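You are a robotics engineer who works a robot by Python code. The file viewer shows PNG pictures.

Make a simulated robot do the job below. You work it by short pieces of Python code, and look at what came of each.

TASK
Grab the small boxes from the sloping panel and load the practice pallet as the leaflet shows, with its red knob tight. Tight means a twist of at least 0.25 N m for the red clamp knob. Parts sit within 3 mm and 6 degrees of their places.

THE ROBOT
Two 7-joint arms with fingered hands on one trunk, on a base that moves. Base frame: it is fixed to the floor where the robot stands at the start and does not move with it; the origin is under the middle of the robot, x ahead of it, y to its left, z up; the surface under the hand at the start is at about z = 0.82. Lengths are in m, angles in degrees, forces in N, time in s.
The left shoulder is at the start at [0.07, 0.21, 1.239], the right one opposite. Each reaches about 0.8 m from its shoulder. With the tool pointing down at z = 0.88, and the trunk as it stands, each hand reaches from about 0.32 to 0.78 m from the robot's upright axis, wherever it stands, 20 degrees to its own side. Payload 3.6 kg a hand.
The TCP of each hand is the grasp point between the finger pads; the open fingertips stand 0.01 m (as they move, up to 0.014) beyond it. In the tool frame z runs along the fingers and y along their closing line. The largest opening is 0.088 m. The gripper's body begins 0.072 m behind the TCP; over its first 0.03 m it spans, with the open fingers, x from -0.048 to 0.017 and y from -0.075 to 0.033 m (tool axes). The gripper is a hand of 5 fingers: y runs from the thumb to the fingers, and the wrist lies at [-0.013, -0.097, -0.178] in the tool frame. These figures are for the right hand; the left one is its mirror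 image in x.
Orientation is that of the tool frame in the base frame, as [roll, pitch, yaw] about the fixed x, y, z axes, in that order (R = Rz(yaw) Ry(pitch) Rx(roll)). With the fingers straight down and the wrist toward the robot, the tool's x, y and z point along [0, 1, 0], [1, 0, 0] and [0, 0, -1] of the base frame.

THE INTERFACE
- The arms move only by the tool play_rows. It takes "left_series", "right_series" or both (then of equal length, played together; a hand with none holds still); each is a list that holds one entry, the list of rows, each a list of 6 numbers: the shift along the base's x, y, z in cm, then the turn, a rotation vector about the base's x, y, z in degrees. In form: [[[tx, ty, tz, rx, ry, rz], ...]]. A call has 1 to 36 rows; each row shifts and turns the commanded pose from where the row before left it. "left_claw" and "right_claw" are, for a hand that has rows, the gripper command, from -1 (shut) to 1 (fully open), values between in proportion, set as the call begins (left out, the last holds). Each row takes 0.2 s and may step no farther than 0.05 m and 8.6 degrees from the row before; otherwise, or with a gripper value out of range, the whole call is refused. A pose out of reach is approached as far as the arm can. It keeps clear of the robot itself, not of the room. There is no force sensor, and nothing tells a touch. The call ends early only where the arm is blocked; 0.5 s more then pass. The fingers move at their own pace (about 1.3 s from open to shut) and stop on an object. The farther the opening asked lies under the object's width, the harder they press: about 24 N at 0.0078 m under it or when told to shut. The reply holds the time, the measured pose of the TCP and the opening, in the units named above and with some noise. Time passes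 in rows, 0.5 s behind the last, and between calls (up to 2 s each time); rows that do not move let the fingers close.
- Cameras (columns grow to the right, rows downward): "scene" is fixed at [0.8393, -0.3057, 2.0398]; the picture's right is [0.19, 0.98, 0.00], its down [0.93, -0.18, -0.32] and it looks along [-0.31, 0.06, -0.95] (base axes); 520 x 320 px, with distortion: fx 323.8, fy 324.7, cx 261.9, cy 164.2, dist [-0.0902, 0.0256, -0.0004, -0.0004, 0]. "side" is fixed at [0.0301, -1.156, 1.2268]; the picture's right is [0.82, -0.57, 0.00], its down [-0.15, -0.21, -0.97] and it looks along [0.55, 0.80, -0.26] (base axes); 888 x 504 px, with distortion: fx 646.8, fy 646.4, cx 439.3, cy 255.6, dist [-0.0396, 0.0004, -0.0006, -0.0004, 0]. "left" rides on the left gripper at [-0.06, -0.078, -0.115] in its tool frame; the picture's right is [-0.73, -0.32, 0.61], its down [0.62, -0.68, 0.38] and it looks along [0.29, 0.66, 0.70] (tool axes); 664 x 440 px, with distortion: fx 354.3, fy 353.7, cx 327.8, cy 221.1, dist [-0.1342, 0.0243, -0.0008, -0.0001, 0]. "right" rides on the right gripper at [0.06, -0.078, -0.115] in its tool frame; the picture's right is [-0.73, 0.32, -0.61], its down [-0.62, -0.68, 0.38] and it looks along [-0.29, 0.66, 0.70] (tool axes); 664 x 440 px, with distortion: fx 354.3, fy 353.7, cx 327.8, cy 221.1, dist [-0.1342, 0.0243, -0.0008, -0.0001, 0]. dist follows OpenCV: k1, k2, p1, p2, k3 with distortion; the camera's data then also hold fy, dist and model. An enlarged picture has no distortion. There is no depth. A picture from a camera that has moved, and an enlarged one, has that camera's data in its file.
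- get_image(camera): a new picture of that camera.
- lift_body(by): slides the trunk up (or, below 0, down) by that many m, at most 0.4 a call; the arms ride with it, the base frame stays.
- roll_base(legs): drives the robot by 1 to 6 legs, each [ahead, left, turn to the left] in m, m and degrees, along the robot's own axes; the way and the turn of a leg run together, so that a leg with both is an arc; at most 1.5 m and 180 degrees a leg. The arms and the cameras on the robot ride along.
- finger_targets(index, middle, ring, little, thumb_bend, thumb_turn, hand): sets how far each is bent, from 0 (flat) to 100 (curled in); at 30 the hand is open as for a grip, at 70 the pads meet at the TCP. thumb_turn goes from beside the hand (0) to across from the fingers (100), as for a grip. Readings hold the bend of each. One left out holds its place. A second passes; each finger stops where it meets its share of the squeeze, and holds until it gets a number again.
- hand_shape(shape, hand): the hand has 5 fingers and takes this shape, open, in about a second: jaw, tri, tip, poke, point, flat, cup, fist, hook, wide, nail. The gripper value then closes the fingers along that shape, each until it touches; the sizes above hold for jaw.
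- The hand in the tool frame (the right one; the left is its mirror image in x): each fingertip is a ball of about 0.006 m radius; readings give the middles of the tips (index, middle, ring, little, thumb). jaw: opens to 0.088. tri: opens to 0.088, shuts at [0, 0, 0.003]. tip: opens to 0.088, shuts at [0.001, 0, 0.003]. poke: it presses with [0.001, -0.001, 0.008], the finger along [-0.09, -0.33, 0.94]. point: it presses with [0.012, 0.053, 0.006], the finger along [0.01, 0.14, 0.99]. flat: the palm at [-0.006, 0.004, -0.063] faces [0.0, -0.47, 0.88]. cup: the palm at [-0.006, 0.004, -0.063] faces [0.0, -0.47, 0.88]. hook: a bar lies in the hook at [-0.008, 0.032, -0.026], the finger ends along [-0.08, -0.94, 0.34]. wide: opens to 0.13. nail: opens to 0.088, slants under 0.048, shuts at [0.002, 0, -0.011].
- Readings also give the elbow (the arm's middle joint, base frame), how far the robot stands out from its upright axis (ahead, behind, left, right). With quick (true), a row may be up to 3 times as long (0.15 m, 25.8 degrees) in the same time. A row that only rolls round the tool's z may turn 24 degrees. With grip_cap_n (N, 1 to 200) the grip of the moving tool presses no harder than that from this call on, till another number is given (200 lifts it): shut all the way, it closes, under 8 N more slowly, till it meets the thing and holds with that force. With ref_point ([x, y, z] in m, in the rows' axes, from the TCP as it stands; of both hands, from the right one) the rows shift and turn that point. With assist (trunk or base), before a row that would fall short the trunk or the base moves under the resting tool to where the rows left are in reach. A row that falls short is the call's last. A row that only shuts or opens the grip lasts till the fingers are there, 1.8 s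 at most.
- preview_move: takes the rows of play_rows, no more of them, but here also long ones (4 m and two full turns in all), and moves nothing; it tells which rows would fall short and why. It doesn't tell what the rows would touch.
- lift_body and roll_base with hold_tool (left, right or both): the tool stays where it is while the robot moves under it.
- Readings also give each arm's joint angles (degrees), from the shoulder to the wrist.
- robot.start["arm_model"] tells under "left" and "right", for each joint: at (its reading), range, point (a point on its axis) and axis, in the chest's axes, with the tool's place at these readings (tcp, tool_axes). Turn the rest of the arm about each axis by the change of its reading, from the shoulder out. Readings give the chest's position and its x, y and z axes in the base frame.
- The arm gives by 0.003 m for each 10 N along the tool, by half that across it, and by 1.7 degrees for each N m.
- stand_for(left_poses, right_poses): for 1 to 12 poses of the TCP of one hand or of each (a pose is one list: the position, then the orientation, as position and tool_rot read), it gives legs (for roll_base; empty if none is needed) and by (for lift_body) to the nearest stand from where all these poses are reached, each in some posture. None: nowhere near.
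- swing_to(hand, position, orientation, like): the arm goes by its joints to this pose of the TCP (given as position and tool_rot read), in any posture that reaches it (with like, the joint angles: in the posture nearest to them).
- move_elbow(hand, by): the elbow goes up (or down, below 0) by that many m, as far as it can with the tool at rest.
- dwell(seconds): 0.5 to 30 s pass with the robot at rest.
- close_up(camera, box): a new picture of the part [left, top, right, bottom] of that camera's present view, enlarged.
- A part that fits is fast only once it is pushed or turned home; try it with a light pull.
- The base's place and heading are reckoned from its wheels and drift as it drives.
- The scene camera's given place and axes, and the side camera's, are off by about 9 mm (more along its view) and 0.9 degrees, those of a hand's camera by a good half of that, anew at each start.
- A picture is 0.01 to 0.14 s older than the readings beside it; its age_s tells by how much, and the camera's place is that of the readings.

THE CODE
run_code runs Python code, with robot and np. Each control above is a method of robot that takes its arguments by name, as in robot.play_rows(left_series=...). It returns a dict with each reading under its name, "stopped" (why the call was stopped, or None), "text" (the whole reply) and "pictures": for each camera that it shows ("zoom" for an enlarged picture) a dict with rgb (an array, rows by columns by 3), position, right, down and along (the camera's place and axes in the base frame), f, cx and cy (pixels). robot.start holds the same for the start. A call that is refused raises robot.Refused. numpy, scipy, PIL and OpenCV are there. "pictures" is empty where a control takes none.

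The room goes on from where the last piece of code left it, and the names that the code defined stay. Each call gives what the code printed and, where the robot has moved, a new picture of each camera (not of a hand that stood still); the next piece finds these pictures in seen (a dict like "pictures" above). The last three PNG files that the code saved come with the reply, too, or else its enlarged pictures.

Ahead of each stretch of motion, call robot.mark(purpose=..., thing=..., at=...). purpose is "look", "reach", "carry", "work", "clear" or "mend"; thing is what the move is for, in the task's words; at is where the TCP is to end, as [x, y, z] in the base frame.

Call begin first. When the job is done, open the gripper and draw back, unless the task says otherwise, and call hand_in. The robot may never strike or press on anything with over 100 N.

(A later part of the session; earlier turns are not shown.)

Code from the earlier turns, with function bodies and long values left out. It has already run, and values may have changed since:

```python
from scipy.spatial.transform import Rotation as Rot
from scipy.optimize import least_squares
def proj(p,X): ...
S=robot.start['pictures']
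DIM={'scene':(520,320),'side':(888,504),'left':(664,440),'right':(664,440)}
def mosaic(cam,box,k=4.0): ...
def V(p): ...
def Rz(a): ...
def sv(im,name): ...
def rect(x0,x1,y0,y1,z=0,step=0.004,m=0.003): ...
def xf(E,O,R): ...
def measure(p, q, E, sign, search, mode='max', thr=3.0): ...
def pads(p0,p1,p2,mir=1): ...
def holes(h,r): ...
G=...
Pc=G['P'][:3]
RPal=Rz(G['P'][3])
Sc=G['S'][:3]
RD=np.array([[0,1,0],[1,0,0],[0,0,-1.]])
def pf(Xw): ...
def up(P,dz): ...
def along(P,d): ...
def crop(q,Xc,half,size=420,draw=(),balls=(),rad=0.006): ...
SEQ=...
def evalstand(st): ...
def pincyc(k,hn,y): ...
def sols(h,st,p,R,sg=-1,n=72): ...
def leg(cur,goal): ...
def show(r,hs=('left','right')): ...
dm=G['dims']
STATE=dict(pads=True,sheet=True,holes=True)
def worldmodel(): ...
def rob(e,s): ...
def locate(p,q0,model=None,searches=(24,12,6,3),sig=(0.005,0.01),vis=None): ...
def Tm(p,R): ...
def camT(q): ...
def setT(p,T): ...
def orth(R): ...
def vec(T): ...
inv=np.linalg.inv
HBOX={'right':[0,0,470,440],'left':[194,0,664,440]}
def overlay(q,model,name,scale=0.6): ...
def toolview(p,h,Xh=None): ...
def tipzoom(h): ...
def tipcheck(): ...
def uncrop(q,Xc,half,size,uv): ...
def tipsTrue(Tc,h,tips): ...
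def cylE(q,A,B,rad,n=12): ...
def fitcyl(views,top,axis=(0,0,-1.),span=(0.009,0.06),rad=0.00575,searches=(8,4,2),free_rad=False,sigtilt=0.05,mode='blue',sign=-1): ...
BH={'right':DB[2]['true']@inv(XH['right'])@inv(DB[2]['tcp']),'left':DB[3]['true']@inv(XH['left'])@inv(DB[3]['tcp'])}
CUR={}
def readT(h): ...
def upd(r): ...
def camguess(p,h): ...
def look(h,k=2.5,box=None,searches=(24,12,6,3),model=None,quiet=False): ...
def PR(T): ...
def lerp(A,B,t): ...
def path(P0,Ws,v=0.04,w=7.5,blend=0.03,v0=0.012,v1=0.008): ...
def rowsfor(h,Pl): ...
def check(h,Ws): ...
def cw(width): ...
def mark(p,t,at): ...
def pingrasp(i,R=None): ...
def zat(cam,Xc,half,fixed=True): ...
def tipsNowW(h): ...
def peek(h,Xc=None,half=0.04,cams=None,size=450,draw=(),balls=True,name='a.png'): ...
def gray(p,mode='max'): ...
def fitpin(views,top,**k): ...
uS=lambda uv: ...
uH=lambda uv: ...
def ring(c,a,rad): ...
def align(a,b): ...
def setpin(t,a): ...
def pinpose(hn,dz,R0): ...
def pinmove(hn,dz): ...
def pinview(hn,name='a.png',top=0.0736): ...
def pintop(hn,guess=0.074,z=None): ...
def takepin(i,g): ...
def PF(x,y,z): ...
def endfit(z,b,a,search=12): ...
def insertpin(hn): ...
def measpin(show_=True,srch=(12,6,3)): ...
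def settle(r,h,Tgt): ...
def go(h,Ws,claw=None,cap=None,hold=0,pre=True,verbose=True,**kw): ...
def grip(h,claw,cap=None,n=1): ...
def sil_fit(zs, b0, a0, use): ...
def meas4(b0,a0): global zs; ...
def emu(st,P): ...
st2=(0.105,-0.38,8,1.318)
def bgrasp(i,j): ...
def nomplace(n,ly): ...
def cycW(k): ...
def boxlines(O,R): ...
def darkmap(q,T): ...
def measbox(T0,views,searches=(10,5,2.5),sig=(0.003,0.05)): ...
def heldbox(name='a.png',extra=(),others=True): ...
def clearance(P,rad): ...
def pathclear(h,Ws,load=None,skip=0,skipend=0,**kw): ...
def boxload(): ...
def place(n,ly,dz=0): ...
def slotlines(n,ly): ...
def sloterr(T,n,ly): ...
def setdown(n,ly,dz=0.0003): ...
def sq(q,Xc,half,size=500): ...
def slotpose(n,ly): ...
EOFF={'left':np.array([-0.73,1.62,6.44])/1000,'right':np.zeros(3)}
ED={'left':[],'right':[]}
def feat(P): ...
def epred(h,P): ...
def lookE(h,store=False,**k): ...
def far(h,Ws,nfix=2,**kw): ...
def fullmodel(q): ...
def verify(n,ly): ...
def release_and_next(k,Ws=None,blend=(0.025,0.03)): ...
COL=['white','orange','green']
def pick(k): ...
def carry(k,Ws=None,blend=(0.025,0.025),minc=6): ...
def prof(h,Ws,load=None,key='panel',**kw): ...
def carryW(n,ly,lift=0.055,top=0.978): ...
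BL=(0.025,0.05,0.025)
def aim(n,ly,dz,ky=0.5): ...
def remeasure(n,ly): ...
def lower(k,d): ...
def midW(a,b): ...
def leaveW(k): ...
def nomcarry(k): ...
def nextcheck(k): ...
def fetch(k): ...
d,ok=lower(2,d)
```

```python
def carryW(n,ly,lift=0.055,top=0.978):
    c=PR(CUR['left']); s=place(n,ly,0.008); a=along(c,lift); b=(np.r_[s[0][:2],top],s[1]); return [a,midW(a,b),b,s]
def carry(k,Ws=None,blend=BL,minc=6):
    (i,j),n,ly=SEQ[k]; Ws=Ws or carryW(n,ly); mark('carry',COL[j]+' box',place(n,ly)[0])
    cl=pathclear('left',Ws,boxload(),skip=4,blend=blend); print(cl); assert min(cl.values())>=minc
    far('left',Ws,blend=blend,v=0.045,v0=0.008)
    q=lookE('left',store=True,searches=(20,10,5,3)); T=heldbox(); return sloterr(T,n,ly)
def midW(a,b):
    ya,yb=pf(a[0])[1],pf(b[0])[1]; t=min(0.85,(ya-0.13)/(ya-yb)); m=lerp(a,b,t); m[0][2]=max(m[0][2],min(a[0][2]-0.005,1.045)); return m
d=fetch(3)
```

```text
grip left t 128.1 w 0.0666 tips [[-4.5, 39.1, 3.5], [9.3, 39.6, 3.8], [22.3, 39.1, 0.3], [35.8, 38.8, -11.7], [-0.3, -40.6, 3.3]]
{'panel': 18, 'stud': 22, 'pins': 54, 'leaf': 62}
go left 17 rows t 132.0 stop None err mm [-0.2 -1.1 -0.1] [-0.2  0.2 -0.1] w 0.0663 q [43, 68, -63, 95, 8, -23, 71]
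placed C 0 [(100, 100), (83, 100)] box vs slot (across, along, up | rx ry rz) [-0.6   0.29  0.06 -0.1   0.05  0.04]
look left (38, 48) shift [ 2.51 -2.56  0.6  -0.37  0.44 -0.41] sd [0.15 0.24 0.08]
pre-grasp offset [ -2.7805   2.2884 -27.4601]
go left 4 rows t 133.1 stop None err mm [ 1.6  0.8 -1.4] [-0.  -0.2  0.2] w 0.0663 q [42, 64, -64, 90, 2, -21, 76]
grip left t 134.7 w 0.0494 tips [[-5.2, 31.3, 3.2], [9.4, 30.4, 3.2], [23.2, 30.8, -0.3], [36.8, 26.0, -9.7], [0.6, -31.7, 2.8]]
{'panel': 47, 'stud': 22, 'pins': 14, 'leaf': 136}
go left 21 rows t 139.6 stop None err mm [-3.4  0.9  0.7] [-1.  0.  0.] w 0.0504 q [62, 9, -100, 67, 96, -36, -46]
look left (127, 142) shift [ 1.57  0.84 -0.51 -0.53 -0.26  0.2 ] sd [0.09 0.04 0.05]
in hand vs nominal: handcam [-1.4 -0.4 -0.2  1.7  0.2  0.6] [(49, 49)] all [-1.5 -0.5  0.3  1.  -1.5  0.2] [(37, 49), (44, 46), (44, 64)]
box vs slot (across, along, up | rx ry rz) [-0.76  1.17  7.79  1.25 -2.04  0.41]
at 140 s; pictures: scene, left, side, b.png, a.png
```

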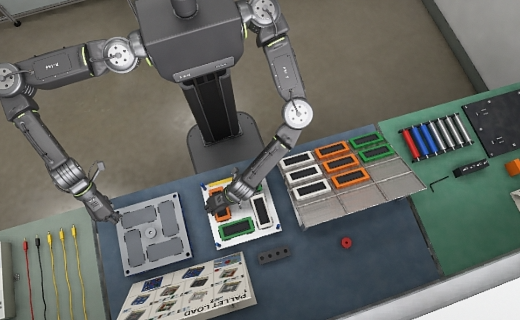

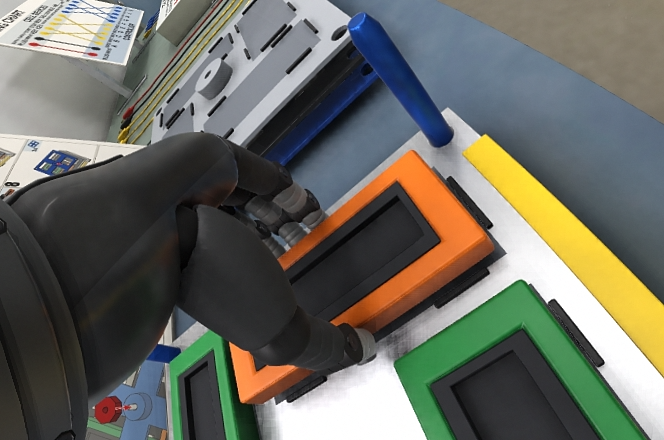

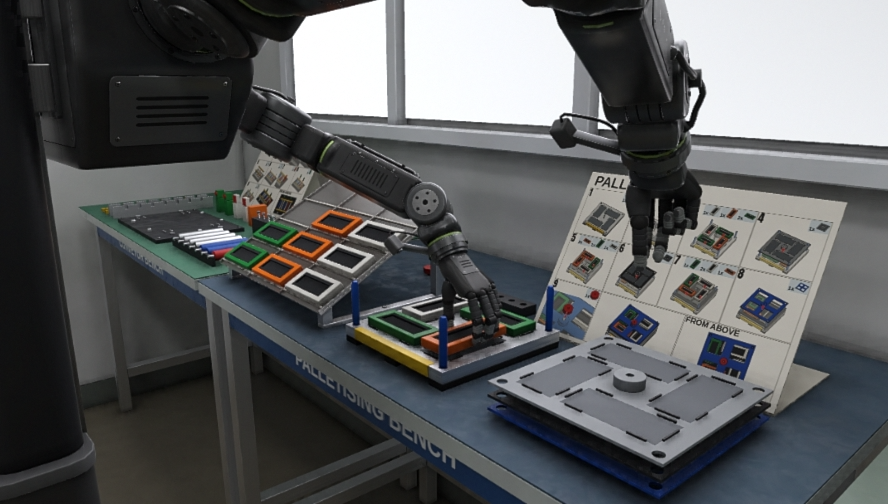

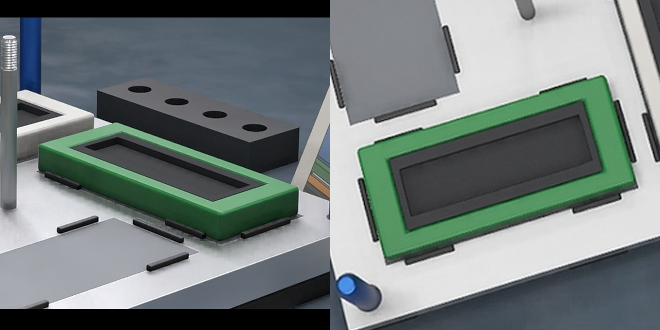

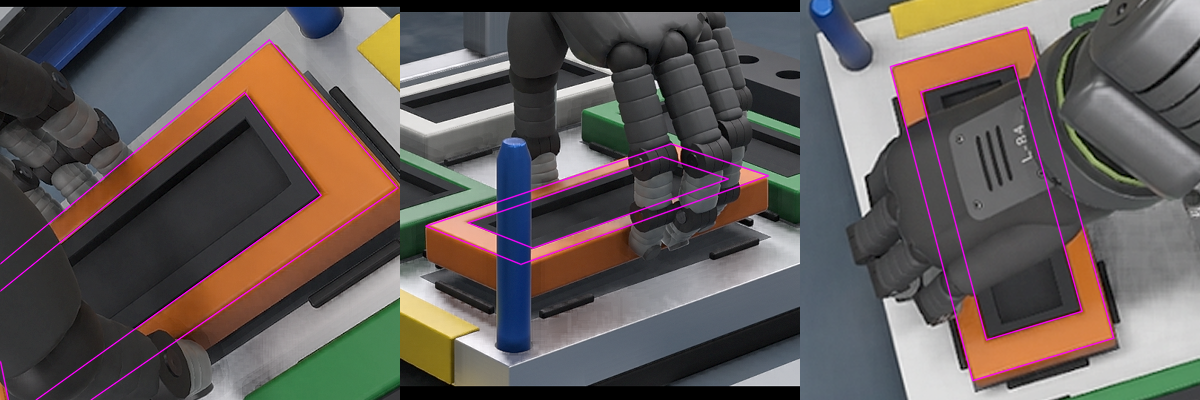

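```python
d,ok=lower(3,d)
```

```text
go left 4 rows t 140.9 stop None err mm [ 3.7 -0.1  3.2] [ 0.5 -0.3  0. ] w 0.0504 q [61, 7, -99, 64, 98, -38, -49]
in hand vs nominal: handcam [-0.9 -0.5 -0.4  2.5 -0.   0.5] [(49, 49)] all [-1.7 -0.7  1.2  2.2 -0.9  0.3] [(37, 49), (42, 47), (46, 66)]
box vs slot (across, along, up | rx ry rz) [-0.09  1.71  1.61  1.34 -1.01  0.02]
NOT SEATED
at 141 s; pictures: scene, left, side, a.png
```

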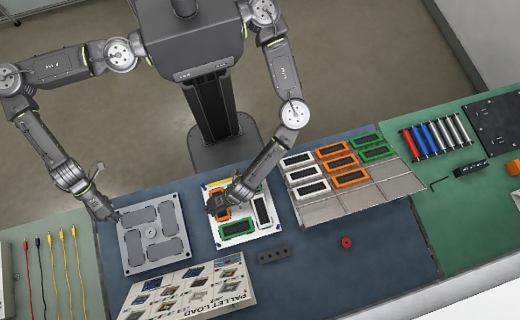

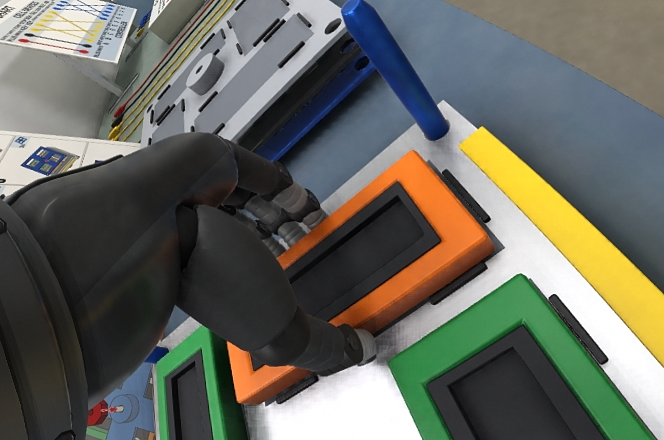

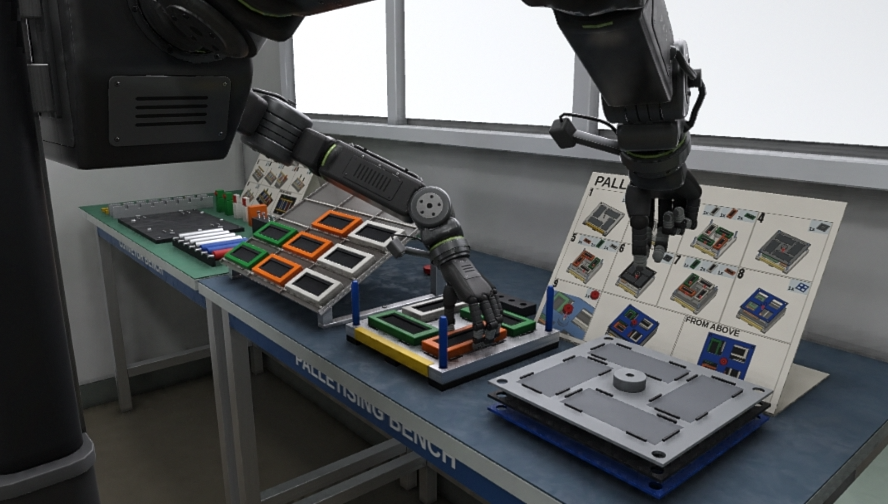

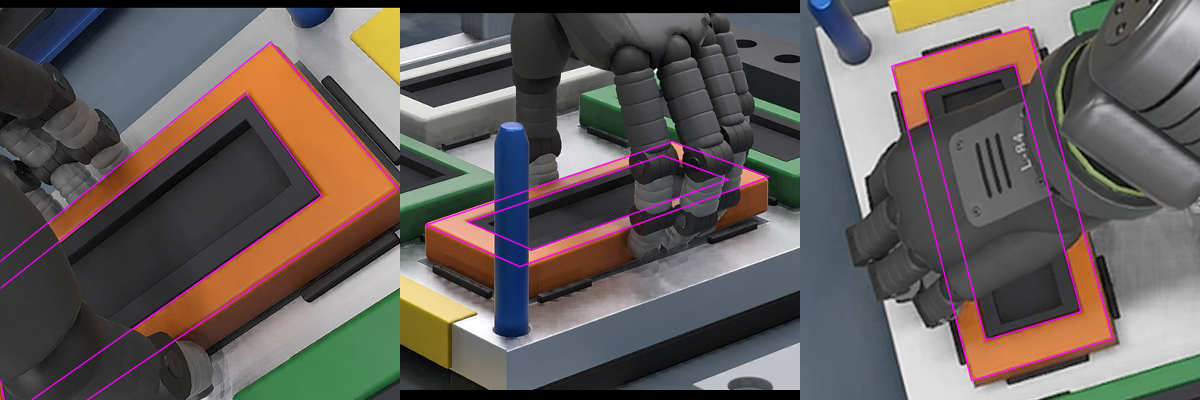

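```python
def nudge(k,d):
    _,n,ly=SEQ[k]; c=PR(CUR['left']); O,R=slotpose(n,ly); s=-R@np.array([d[0],d[1],0])/1000; Rr=Rz(-d[5])
    mark('mend',COL[SEQ[k][0][1]]+' box',c[0]+s)
    go('left',[(c[0]+s+[0,0,0.0012],Rr@c[1]),(c[0]+s-[0,0,0.0008],Rr@c[1])],v=0.0015,v0=0.0015,v1=0.0015,blend=0.0002,w=0.8)
    d=remeasure(n,ly); ok=d[2]<0.8 and abs(d[3])<0.7 and max(abs(d[0]),abs(d[1]))<1.4
    print('SEATED' if ok else 'NOT SEATED'); return d,ok
d,ok=nudge(3,d)
```

```text
go left 3 rows t 141.8 stop None err mm [-1.4 -0.  -1.6] [-0.   0.1  0. ] w 0.0502 q [61, 8, -99, 64, 98, -38, -48]
in hand vs nominal: handcam [-1.4 -0.2  0.5  1.3  0.6  0.4] [(49, 49)] all [-1.4 -0.3  0.9  0.8 -0.7 -0.1] [(37, 49), (44, 49), (43, 65)]
box vs slot (across, along, up | rx ry rz) [ 0.22  0.08  0.1  -0.09 -0.88 -0.35]
SEATED
at 142 s; pictures: scene, side, a.png
```

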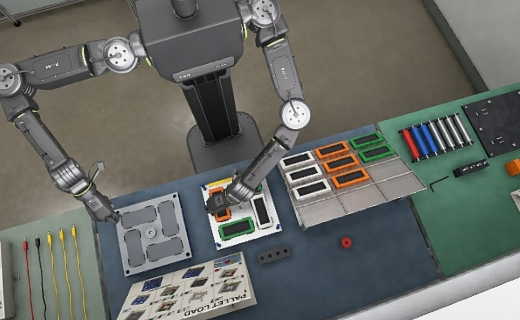

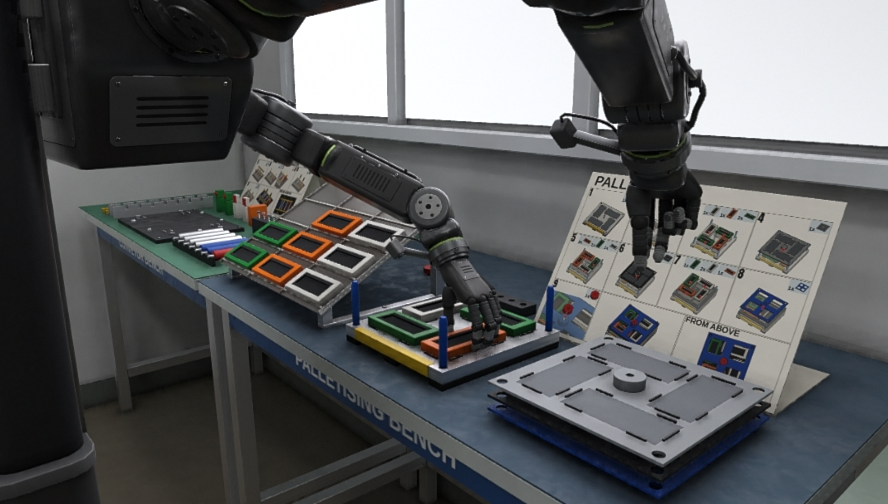

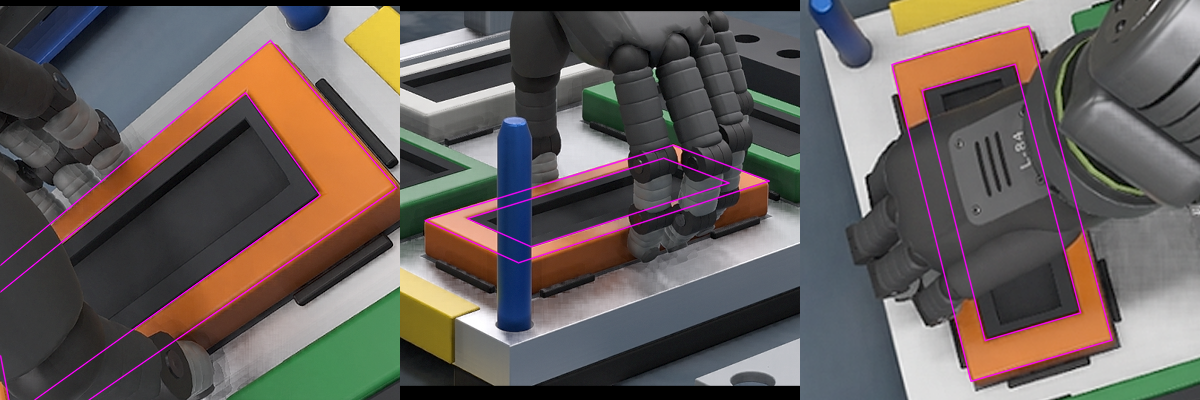

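```python
t=nextcheck(4); print(t)
release_and_next(4,blend=(0.025,0.05,0.03))
for n in 'ACD': verify(n,0)
zc=mosaic('scene',[195,165,290,255],5); zs_=mosaic('side',[340,255,570,395],4)
sv(np.hstack([crop(V(zc),Pc,0.165,600),crop(V(zs_),Pc,0.17,600)]),'a.png')
```

```text
every row is in reach
grip left t 143.1 w 0.0654 tips [[-5.0, 39.5, 3.3], [8.9, 38.8, 2.7], [22.6, 39.7, 0.0], [36.1, 40.2, -11.9], [0.3, -40.0, 1.7]]
{'panel': 17, 'stud': 23, 'pins': 54, 'leaf': 163}
go left 19 rows t 147.5 stop None err mm [-0.3 -2.8  0.3] [ 0.  -0.1 -0.2] w 0.0655 q [28, 75, -60, 105, -19, -25, 98]
placed B 0 [(83, 83), (50, 100)] box vs slot (across, along, up | rx ry rz) [-0.19 -0.33  0.18 -0.29 -0.95  0.  ]
look left (62, 69) shift [ 2.2  -1.52  0.09 -0.13 -0.33 -0.25] sd [0.17 0.23 0.07]
pre-grasp offset [ -1.7115   1.8575 -27.1102]
placed A 0 [(96, 100), (75, 100)] box vs slot (across, along, up | rx ry rz) [ 0.56 -0.1   0.02 -0.15 -0.12  0.24]
placed C 0 [(100, 100), (91, 100)] box vs slot (across, along, up | rx ry rz) [-0.6   0.31  0.05 -0.1   0.11  0.06]
placed D 0 [(90, 95), (50, 100)] box vs slot (across, along, up | rx ry rz) [-1.02  0.06 -0.13 -0.18 -1.05 -0.08]
at 148 s; pictures: scene, left, side, a.png
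```

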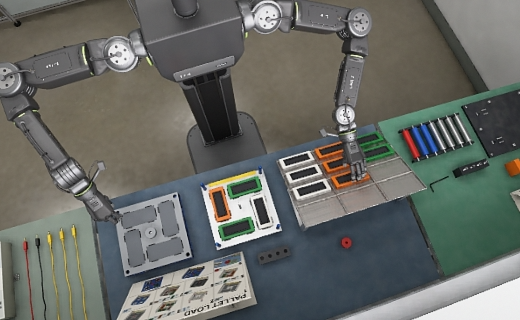

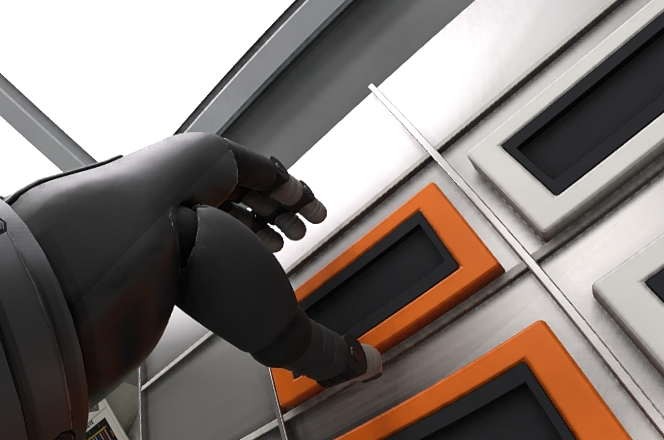

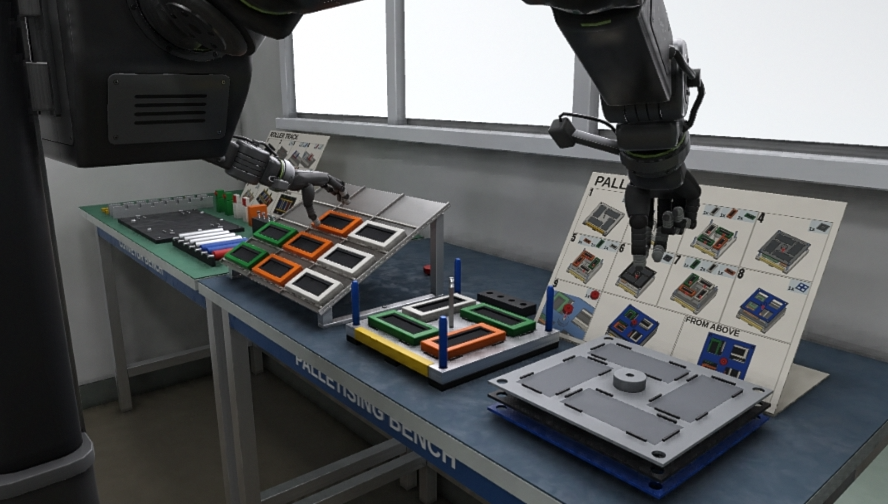

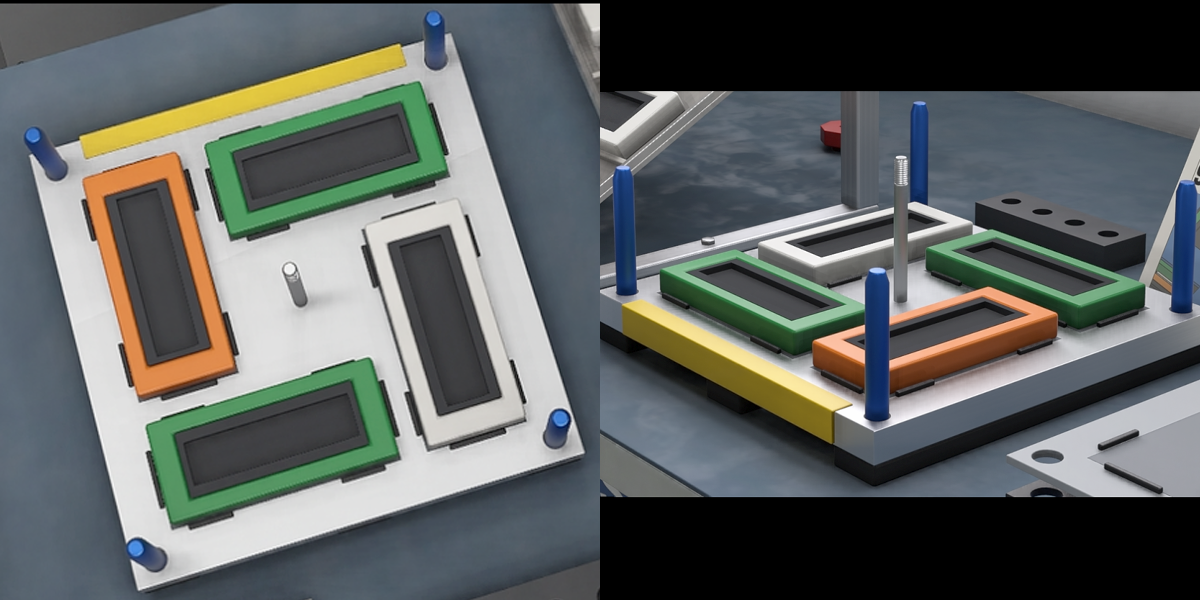

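```python
STATE['pads']=False
RSH=RPal@Rz(40)@RD
def hubgrasp(Ts): return Ts[:3,3]+[0,0,0.0112]-RSH@[0,0.0005,0],RSH
TS=Tm(Sc,Rz(G['S'][3])); g=hubgrasp(TS)
def shplace(Hs,z): return PR(Tm(PF(0,0,z),RPal)@inv(Hs))
HS0=inv(Tm(*g))@TS
print(check('right',[up(g,0.03),g,up(g,0.085),shplace(HS0,0.105),shplace(HS0,0.018),shplace(HS0,0.13)]))
mark('reach','grey sheet',g[0])
r=go('right',[up(g,0.07),up(g,0.025)],claw=cw(0.054),blend=[0.03],v=0.04,v1=0.006); print(np.array(r['right_fingertips'])*1000)
q=lookE('right',store=True,searches=(20,10,5,3)); print((CUR['right'][:3,3]-g[0])*1000)
zs=peek('right',Sc+[0,0,0.02],half=0.05,cams=['side','right'],draw=[ring(Sc+[0,0,0.0144],np.array([0,0,1.]),0.01975)])
```

```text
every row is in reach
go right 9 rows t 150.5 stop None err mm [-1.4 -0.6 -0.9] [0.2 0.2 0. ] w 0.054 q [42, 70, -71, 87, 100, -30, -37]
[[  7.5  32.3   3. ]
 [ -6.8  33.4   2.3]
 [-21.   -6.5 -45.9]
 [-31.   -6.6 -52. ]
 [  0.7 -34.    2.3]]
look right (97, 97) shift [ 0.53 -0.01  1.23  0.06  0.14 -0.01] sd [0.1  0.05 0.03]
[ 0.5349 -0.0092 26.2276]
at 150 s; pictures: scene, right, side, a.png
```

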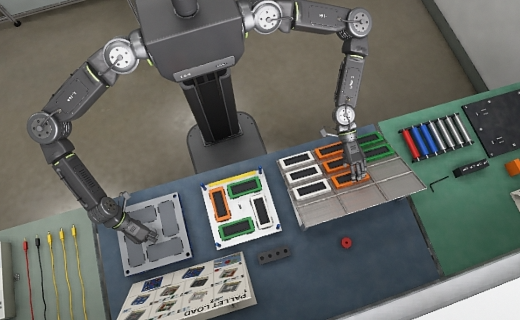

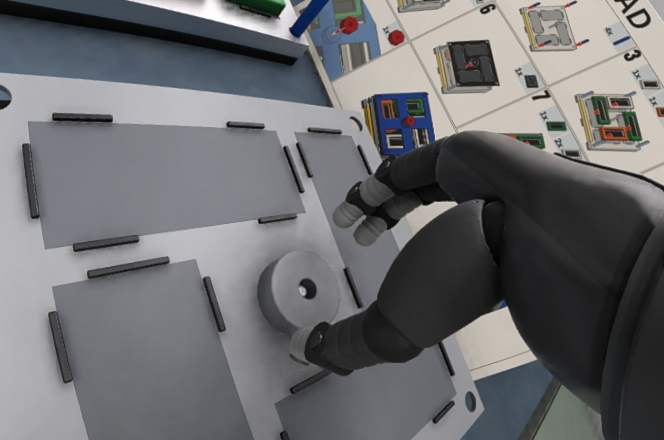

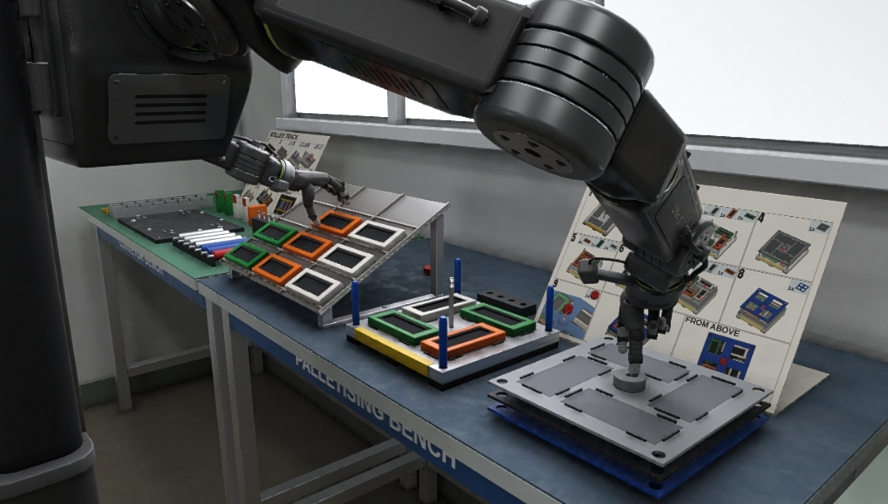

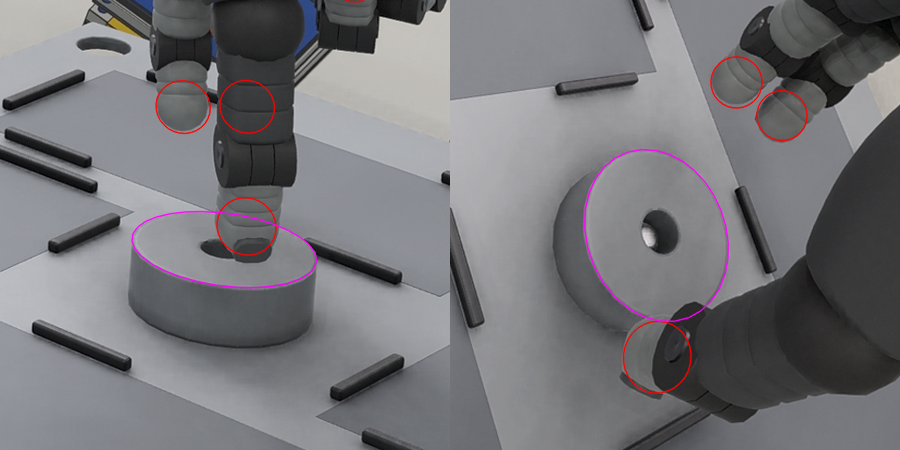

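```python
r=go('right',[up(g,0.014),g],v=0.012,v0=0.008,v1=0.004)
r=grip('right',cw(0.033))
STATE['sheet']=False; HSh={'T':inv(CUR['right'])@TS}
mark('carry','grey sheet',shplace(HSh['T'],0.018)[0])
c=PR(CUR['right']); r=go('right',[up(c,0.03)],v=0.01,v0=0.004,v1=0.006); print(np.array(r['right_fingertips'])*1000)
OUT=rect(-.1239,.1239,-.1239,.1239,step=0.01,m=0.005)
def sheetE(kind):
    if kind=='grey': return [(pads(*dm[:3],mir=-1),1,'max'),(holes(dm[3],dm[6]),0,'max')]
    if kind=='black': return [(pads(*dm[:3],mir=1),0,'max'),(holes(dm[3],dm[6]),0,'max')]
    return BLUE
def fitobj(T0,views,Es,searches=(5,2.5,1.2,0.8),sig=(0.004,0.05),thr=3):
    x=np.zeros(6); Tx=lambda x:T0@Tm(x[:3],Rot.from_rotvec(x[3:]).as_matrix())
    ppm=[q['f']/((T0[:3,3]-q['position'])@q['along'])/1000 for q in views]
    for s in searches:
        Ms=[]
        for q,k_ in zip(views,ppm):
            a=[]
            for E,sg,mode in (Es(q,Tx(x)) if callable(Es) else Es):
                m,n,ok=measure(q,q,xf(E,*PR(Tx(x))),sg,int(np.ceil(max(s*k_,2.5))),mode,thr=thr); a.append((E[ok,:3],m[ok],n[ok]))
            Ms.append([np.vstack(t) for t in zip(*a)])
        def parts(x):
            T=Tx(x); return [((proj(q,P@T[:3,:3].T+T[:3,3])-m)*n).sum(1)/k_ if len(P) else np.zeros(0) for q,k_,(P,m,n) in zip(views,ppm,Ms)]
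        x=least_squares(lambda x:np.r_[rob(np.concatenate(parts(x))/0.15,max(1.0,s))*0.6,x[:3]/sig[0],x[3:]/sig[1]],x,x_scale=0.001).x
    return Tx(x),[(int((np.abs(e)<0.3).sum()),len(e)) for e in parts(x)]
def bigview(cam,Xc,half):
    base=V(dict(S[cam],cam=cam)); P=np.array(Xc)+half*np.array([[a,b,0] for a in(1,-1) for b in(1,-1)])@RPal.T; uv=proj(base,P); W,H=DIM[cam]
    box=[max(0,uv[:,0].min()-6),max(0,uv[:,1].min()-8),min(W,uv[:,0].max()+6),min(H,uv[:,1].max()+8)]
    return V(mosaic(cam,box,5 if cam=='scene' else 3))
def sheetlines(T):
    R=T[:3,:3]; return [np.array([[a,b,0] for a,b in((1,1),(1,-1),(-1,-1),(-1,1))])*.1239@R.T+T[:3,3]]+[ring(T[:3,3]+R@[a*dm[3],b*dm[3],0],R[:,2],dm[6]) for a in(1,-1) for b in(1,-1)]+[ring(T[:3,3]+R[:,2]*0.0144,R[:,2],0.01975)]
def heldsheet(kind,name='a.png',first=(5,2.5,1.2,0.8)):
    # sheet in the hand from the hand camera, sheet in the room from the fixed cameras
    p=camguess(mosaic('right',HBOX['right'],2),'right'); T0=CUR['right']@HSh['T']
    T1,i1=fitobj(T0,[p],sheetE(kind),searches=first); Hn=inv(CUR['right'])@T1
    zs=[bigview('side',T1[:3,3],0.135),bigview('scene',T1[:3,3],0.135)]
    T2,i2=fitobj(T1,zs,sheetE(kind),searches=first)
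    print('in hand change',np.round(vec(inv(HSh['T'])@Hn),2),i1,'| room vs hand',np.round(vec(inv(T1)@T2),2),i2)
    HSh['T']=Hn; Tn=T2@inv(Hn); EOFF['right']=EOFF['right']+Tn[:3,3]-CUR['right'][:3,3]; CUR['right']=Tn; BH['right']=Tn@inv(readT('right'))
    print('sheet vs pallet',np.round(vec(inv(Tm(Pc,RPal))@T2),2))
    sv(np.hstack([crop(zs[0],T2[:3,3],0.18,560,draw=sheetlines(T2)),crop(zs[1],T2[:3,3],0.17,560,draw=sheetlines(T2))]),name); return T2
T=heldsheet('grey')
```

```text
go right 4 rows t 151.6 stop None err mm [0.2 0.9 1.6] [ 0.1  0.1 -0. ] w 0.054 q [39, 67, -71, 83, 102, -28, -42]
grip right t 153.3 w 0.0325 tips [[7.7, 21.9, 3.3], [-6.9, 23.2, 3.2], [-20.0, -5.7, -51.2], [-29.9, -6.3, -55.8], [-0.5, -22.8, 2.3]]
go right 5 rows t 154.7 stop None err mm [ 2.2 -0.   0.1] [-0.   0.1 -0. ] w 0.0313 q [42, 70, -70, 87, 99, -30, -37]
[[  7.9  23.2   4.4]
 [ -6.9  23.2   3.2]
 [-21.4  -4.9 -46.6]
 [-30.2  -6.2 -51.4]
 [ -0.2 -22.5   3. ]]
in hand change [-2.05  1.33  2.73 -0.36  3.04  0.22] [(14, 25)] | room vs hand [-2.08  3.59 -2.16 -0.79  0.8   0.34] [(16, 39), (20, 54)]
sheet vs pallet [  -4.41 -332.7    51.46   -1.13    3.84    0.56]
at 155 s; pictures: scene, right, side, a.png
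```

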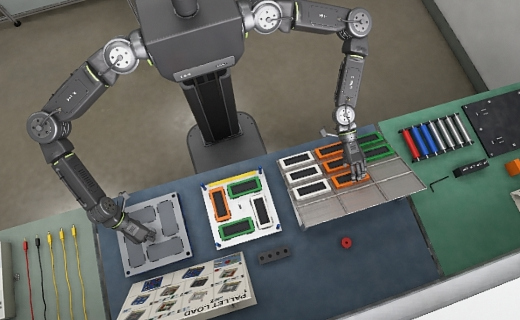

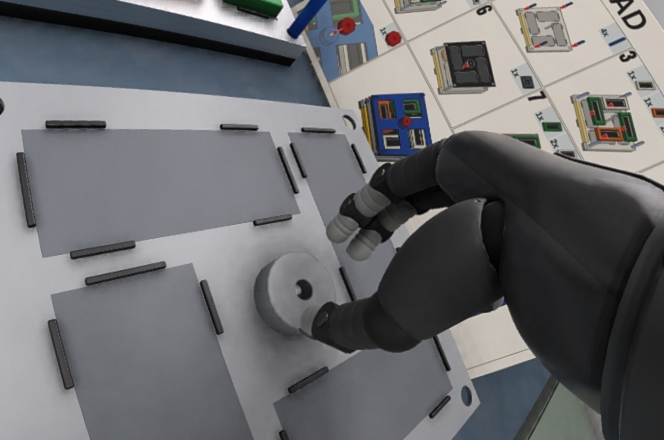

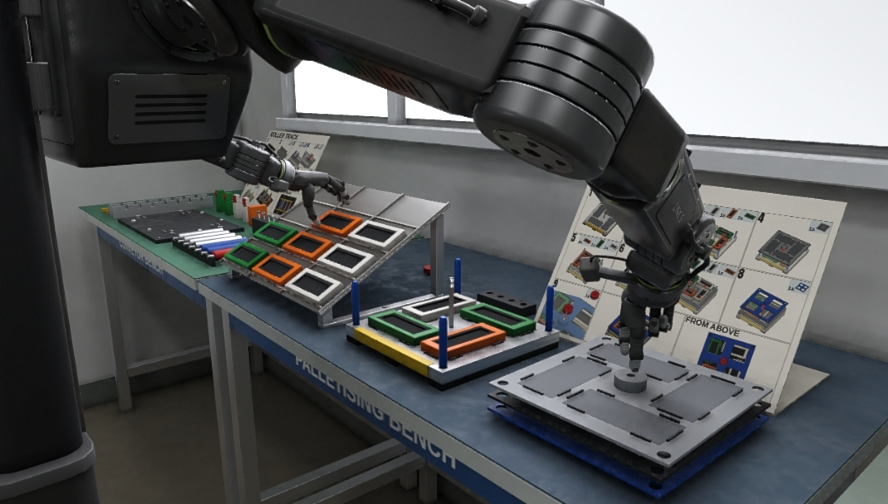

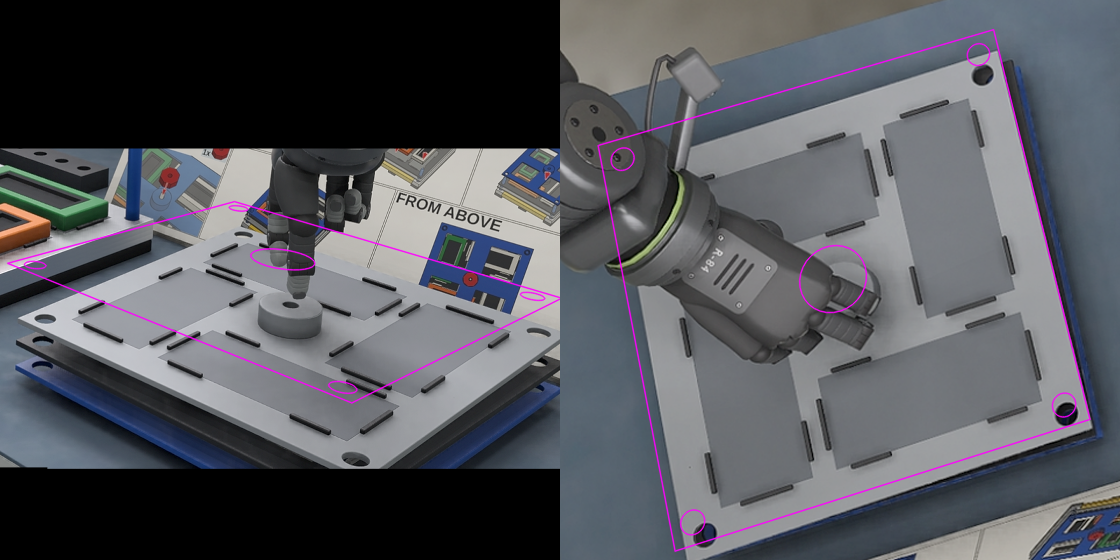

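```python
CUR['right']=Tm(*up(c,0.03)); EOFF['right']=ED['right'][-1][1].copy(); BH['right']=CUR['right']@inv(readT('right'))
zs=[bigview('side',Sc,0.135),bigview('scene',Sc,0.135)]; T2,i2=fitobj(TS,zs,sheetE('grey')); print('sheet moved',vec(inv(TS)@T2),i2); TS=T2
mdl=[(xf(E,*PR(TS)),sg,mode) for E,sg,mode in sheetE('grey')]
q=lookE('right',searches=(12,6,3),model=mdl)
g=hubgrasp(TS); mark('mend','grey sheet',g[0])
r=go('right',[up(g,0.022),up(g,0.014),g],claw=cw(0.054),v=0.005,v0=0.004,v1=0.004)
q=lookE('right',searches=(12,6,3),model=mdl); print((CUR['right'][:3,3]-g[0])*1000)
r=grip('right',cw(0.026)); print(r['right_bend'])
q=lookE('right',searches=(12,6,3),model=mdl); print((CUR['right'][:3,3]-g[0])*1000)
zs=peek('right',Sc+[0,0,0.012],half=0.035,cams=['side','right'],size=600)
```

```text
sheet moved [ 0.1621 -1.1219  0.0617  0.0076 -0.0267  1.4657] [(190, 195), (167, 174)]
look right (123, 130) shift [ 0.85 -1.4  -0.56  0.02 -0.01  0.01] sd [0.08 0.07 0.03]
go right 7 rows t 156.5 stop None err mm [-1.1 -2.   0.8] [0.1 0.1 0. ] w 0.0555 q [39, 67, -70, 83, 102, -28, -42]
look right (88, 93) shift [-0.67  0.07  0.81  0.13  0.09  0.04] sd [0.08 0.06 0.03]
[-0.6664  0.07    0.8078]
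grip right t 157.9 w 0.0279 tips [[6.0, 20.3, 3.1], [-8.0, 21.2, 3.3], [-20.7, -4.3, -51.1], [-30.0, -6.0, -55.6], [0.7, -23.2, 2.4]]
[57.0, 57.0, 99.0, 100.0, 55.0, 100.0]
look right (90, 94) shift [ 0.2   0.7  -0.35 -0.11 -0.21  0.23] sd [0.08 0.06 0.03]
[-0.4701  0.7711  0.4557]
at 158 s; pictures: scene, right, side, a.png
```

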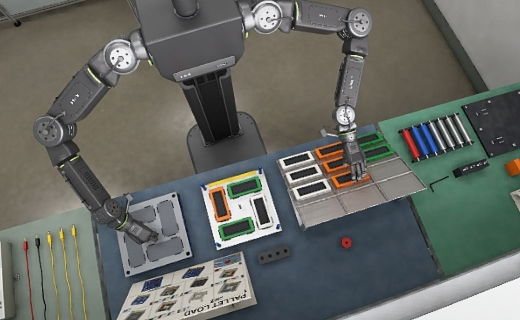

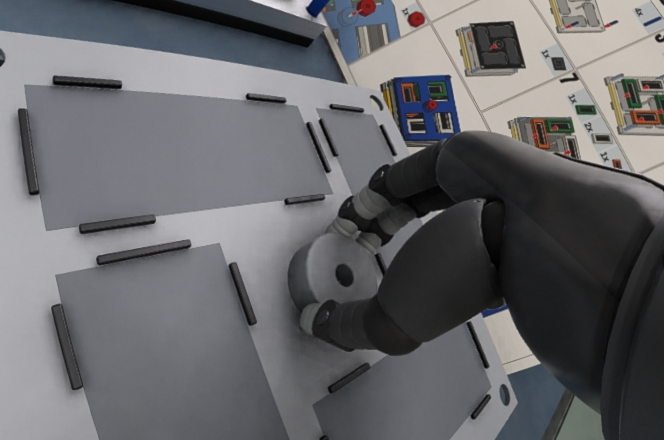

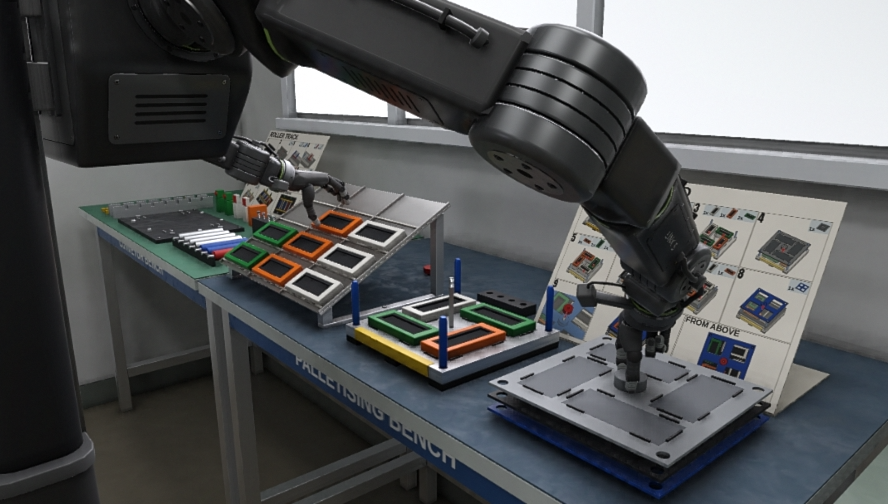

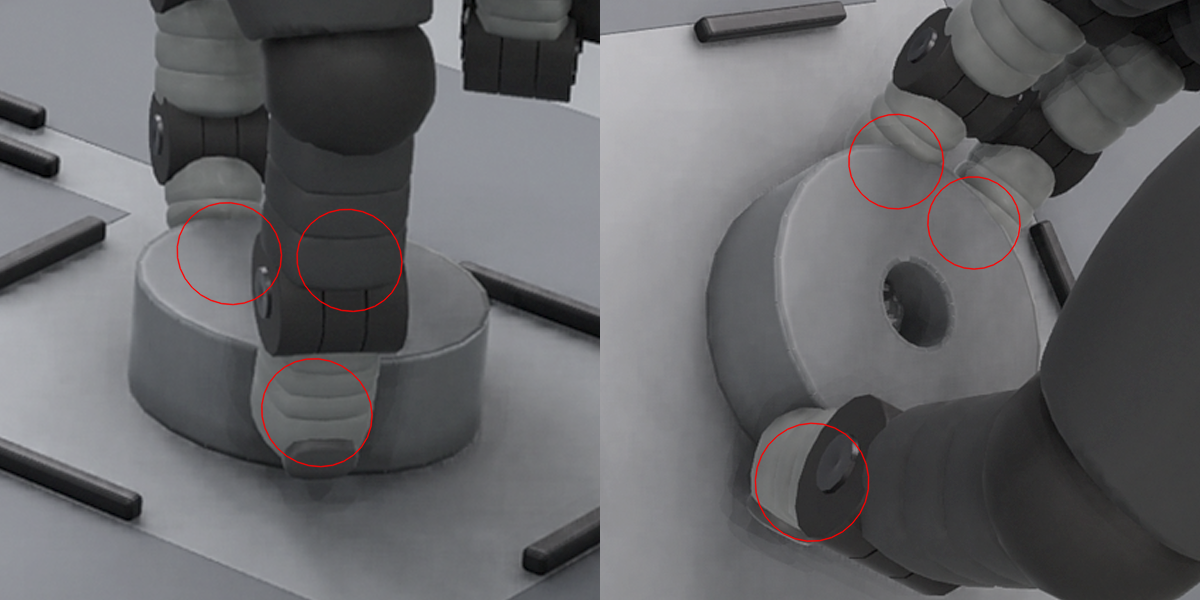

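```python
HSh={'T':inv(CUR['right'])@TS}
mark('carry','grey sheet',shplace(HSh['T'],0.018)[0])
c=PR(CUR['right']); r=go('right',[up(c,0.010)],v=0.004,v0=0.003,v1=0.004); print(np.array(r['right_fingertips'])*1000)
zs=[bigview('side',Sc,0.135),bigview('scene',Sc,0.135)]
for z0 in(0.0,0.005,0.009):
    T2,i2=fitobj(TS@Tm([0,0,z0],np.eye(3)),zs,sheetE('grey')); print('sheet moved',vec(inv(TS)@T2),i2)
zs=peek('right',Sc+[0,0,0.018],half=0.035,cams=['side','right'],size=450)
```

```text
go right 3 rows t 159.1 stop None err mm [-1.5  1.  -1.6] [-0.  0.  0.] w 0.0283 q [39, 68, -70, 85, 100, -28, -40]
[[  7.9  19.6   4.3]
 [ -7.8  20.6   3.4]
 [-20.8  -3.4 -54.4]
 [-31.5  -4.1 -59.2]
 [ -0.1 -22.6   2.7]]
sheet moved [-1.2024 -0.1998  7.6356  1.558   1.2147  1.4742] [(184, 192), (165, 177)]
sheet moved [-1.2025 -0.1998  7.636   1.5579  1.2146  1.4741] [(184, 192), (165, 177)]
sheet moved [-1.2026 -0.1998  7.6363  1.5579  1.2145  1.4741] [(184, 192), (165, 177)]
at 159 s; pictures: scene, right, side, a.png
```

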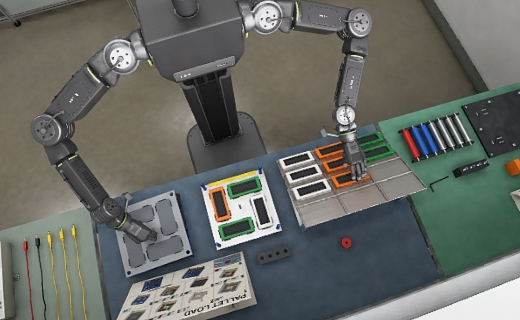

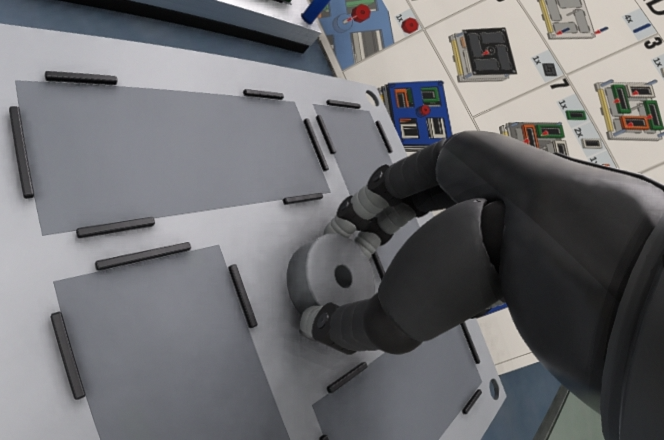

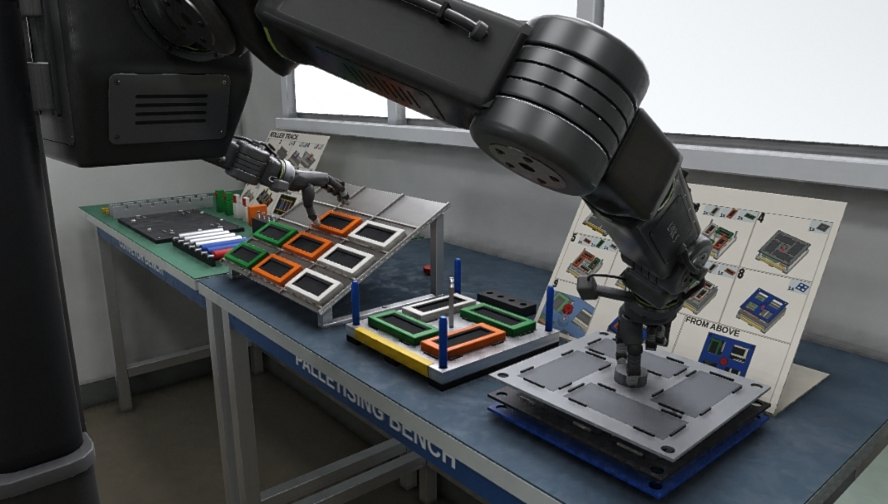

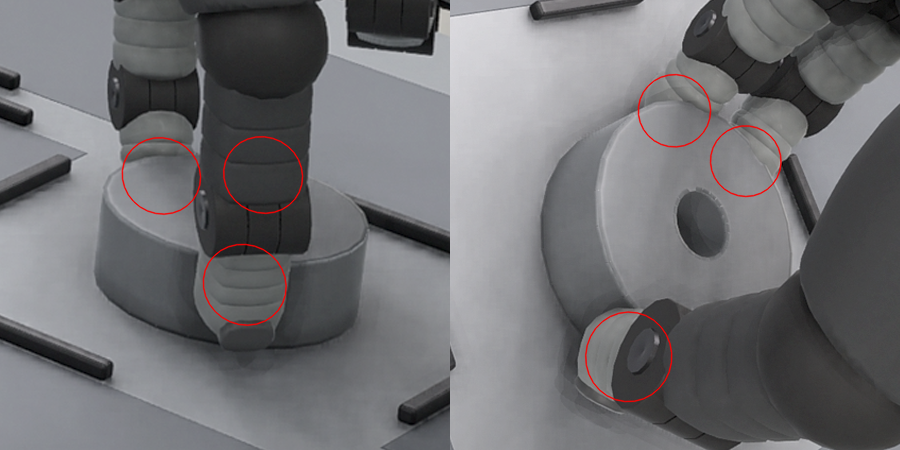

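```python
def heldsheet(kind,name='a.png',first=(5,2.5,1.2,0.8)):
    p=camguess(mosaic('right',HBOX['right'],2),'right'); T0=CUR['right']@HSh['T']
    T1,i1=fitobj(T0,[p],sheetE(kind),searches=first); Hn=inv(CUR['right'])@T1
    zs=[bigview('side',T1[:3,3],0.135),bigview('scene',T1[:3,3],0.135)]
    T2,i2=fitobj(T1,zs,sheetE(kind),searches=first)
    print('in hand change',np.round(vec(inv(HSh['T'])@Hn),2),i1,'| room vs hand',np.round(vec(inv(T1)@T2),2),i2)
    sv(np.hstack([crop(zs[0],T2[:3,3],0.18,560,draw=sheetlines(T2))[100:460],crop(zs[1],T2[:3,3],0.17,360,draw=sheetlines(T2))]),name)
    assert i1[0][0]>30 and i1[0][0]>0.6*i1[0][1] and sum(a for a,b in i2)>60
    HSh['T']=Hn; Tn=T2@inv(Hn); EOFF['right']=EOFF['right']+Tn[:3,3]-CUR['right'][:3,3]; CUR['right']=Tn; BH['right']=Tn@inv(readT('right'))
    print('sheet vs pallet',np.round(vec(inv(Tm(Pc,RPal))@T2),2)); return T2
H0=HSh['T'].copy(); T=heldsheet('grey'); print('in hand since grip',vec(inv(H0)@HSh['T']))
tgt=PR(Tm(np.r_[T[:2,3]-[0.004,0],0.956],RPal)@inv(HSh['T']))
c=PR(CUR['right']); r=go('right',[up(c,0.015),tgt],v=0.02,v0=0.006,v1=0.008,blend=0.008); print(np.array(r['right_fingertips'])*1000)
T=heldsheet('grey')
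```

```text
in hand change [-0.38  0.25 -0.77  1.95  1.4   1.57] [(96, 97)] | room vs hand [-0.79 -0.45 -1.64 -0.4  -0.18 -0.1 ] [(183, 192), (168, 178)]
sheet vs pallet [  -1.17 -338.92   28.46    1.54    1.21    2.92]
in hand since grip [-0.3802  0.2467 -0.7698  1.9504  1.4034  1.5665]
go right 6 rows t 160.8 stop None err mm [ 2.1 -0.8  1.6] [-0.1 -0.3 -0.3] w 0.0296 q [44, 78, -68, 99, 88, -32, -20]
[[  7.1  20.4   3. ]
 [ -8.4  19.9   2.9]
 [-20.8  -3.4 -54.4]
 [-31.5  -4.1 -59.2]
 [ -0.1 -24.4   3.2]]
in hand change [-0.04 -0.92  0.49  0.05 -0.25 -0.45] [(92, 95)] | room vs hand [ 0.65 -1.07  1.42 -0.26 -0.39 -0.32] [(193, 198), (169, 180)]
sheet vs pallet [  -4.56 -340.55  105.49   -0.21   -0.64   -0.77]
at 161 s; pictures: scene, right, side, a.png
```

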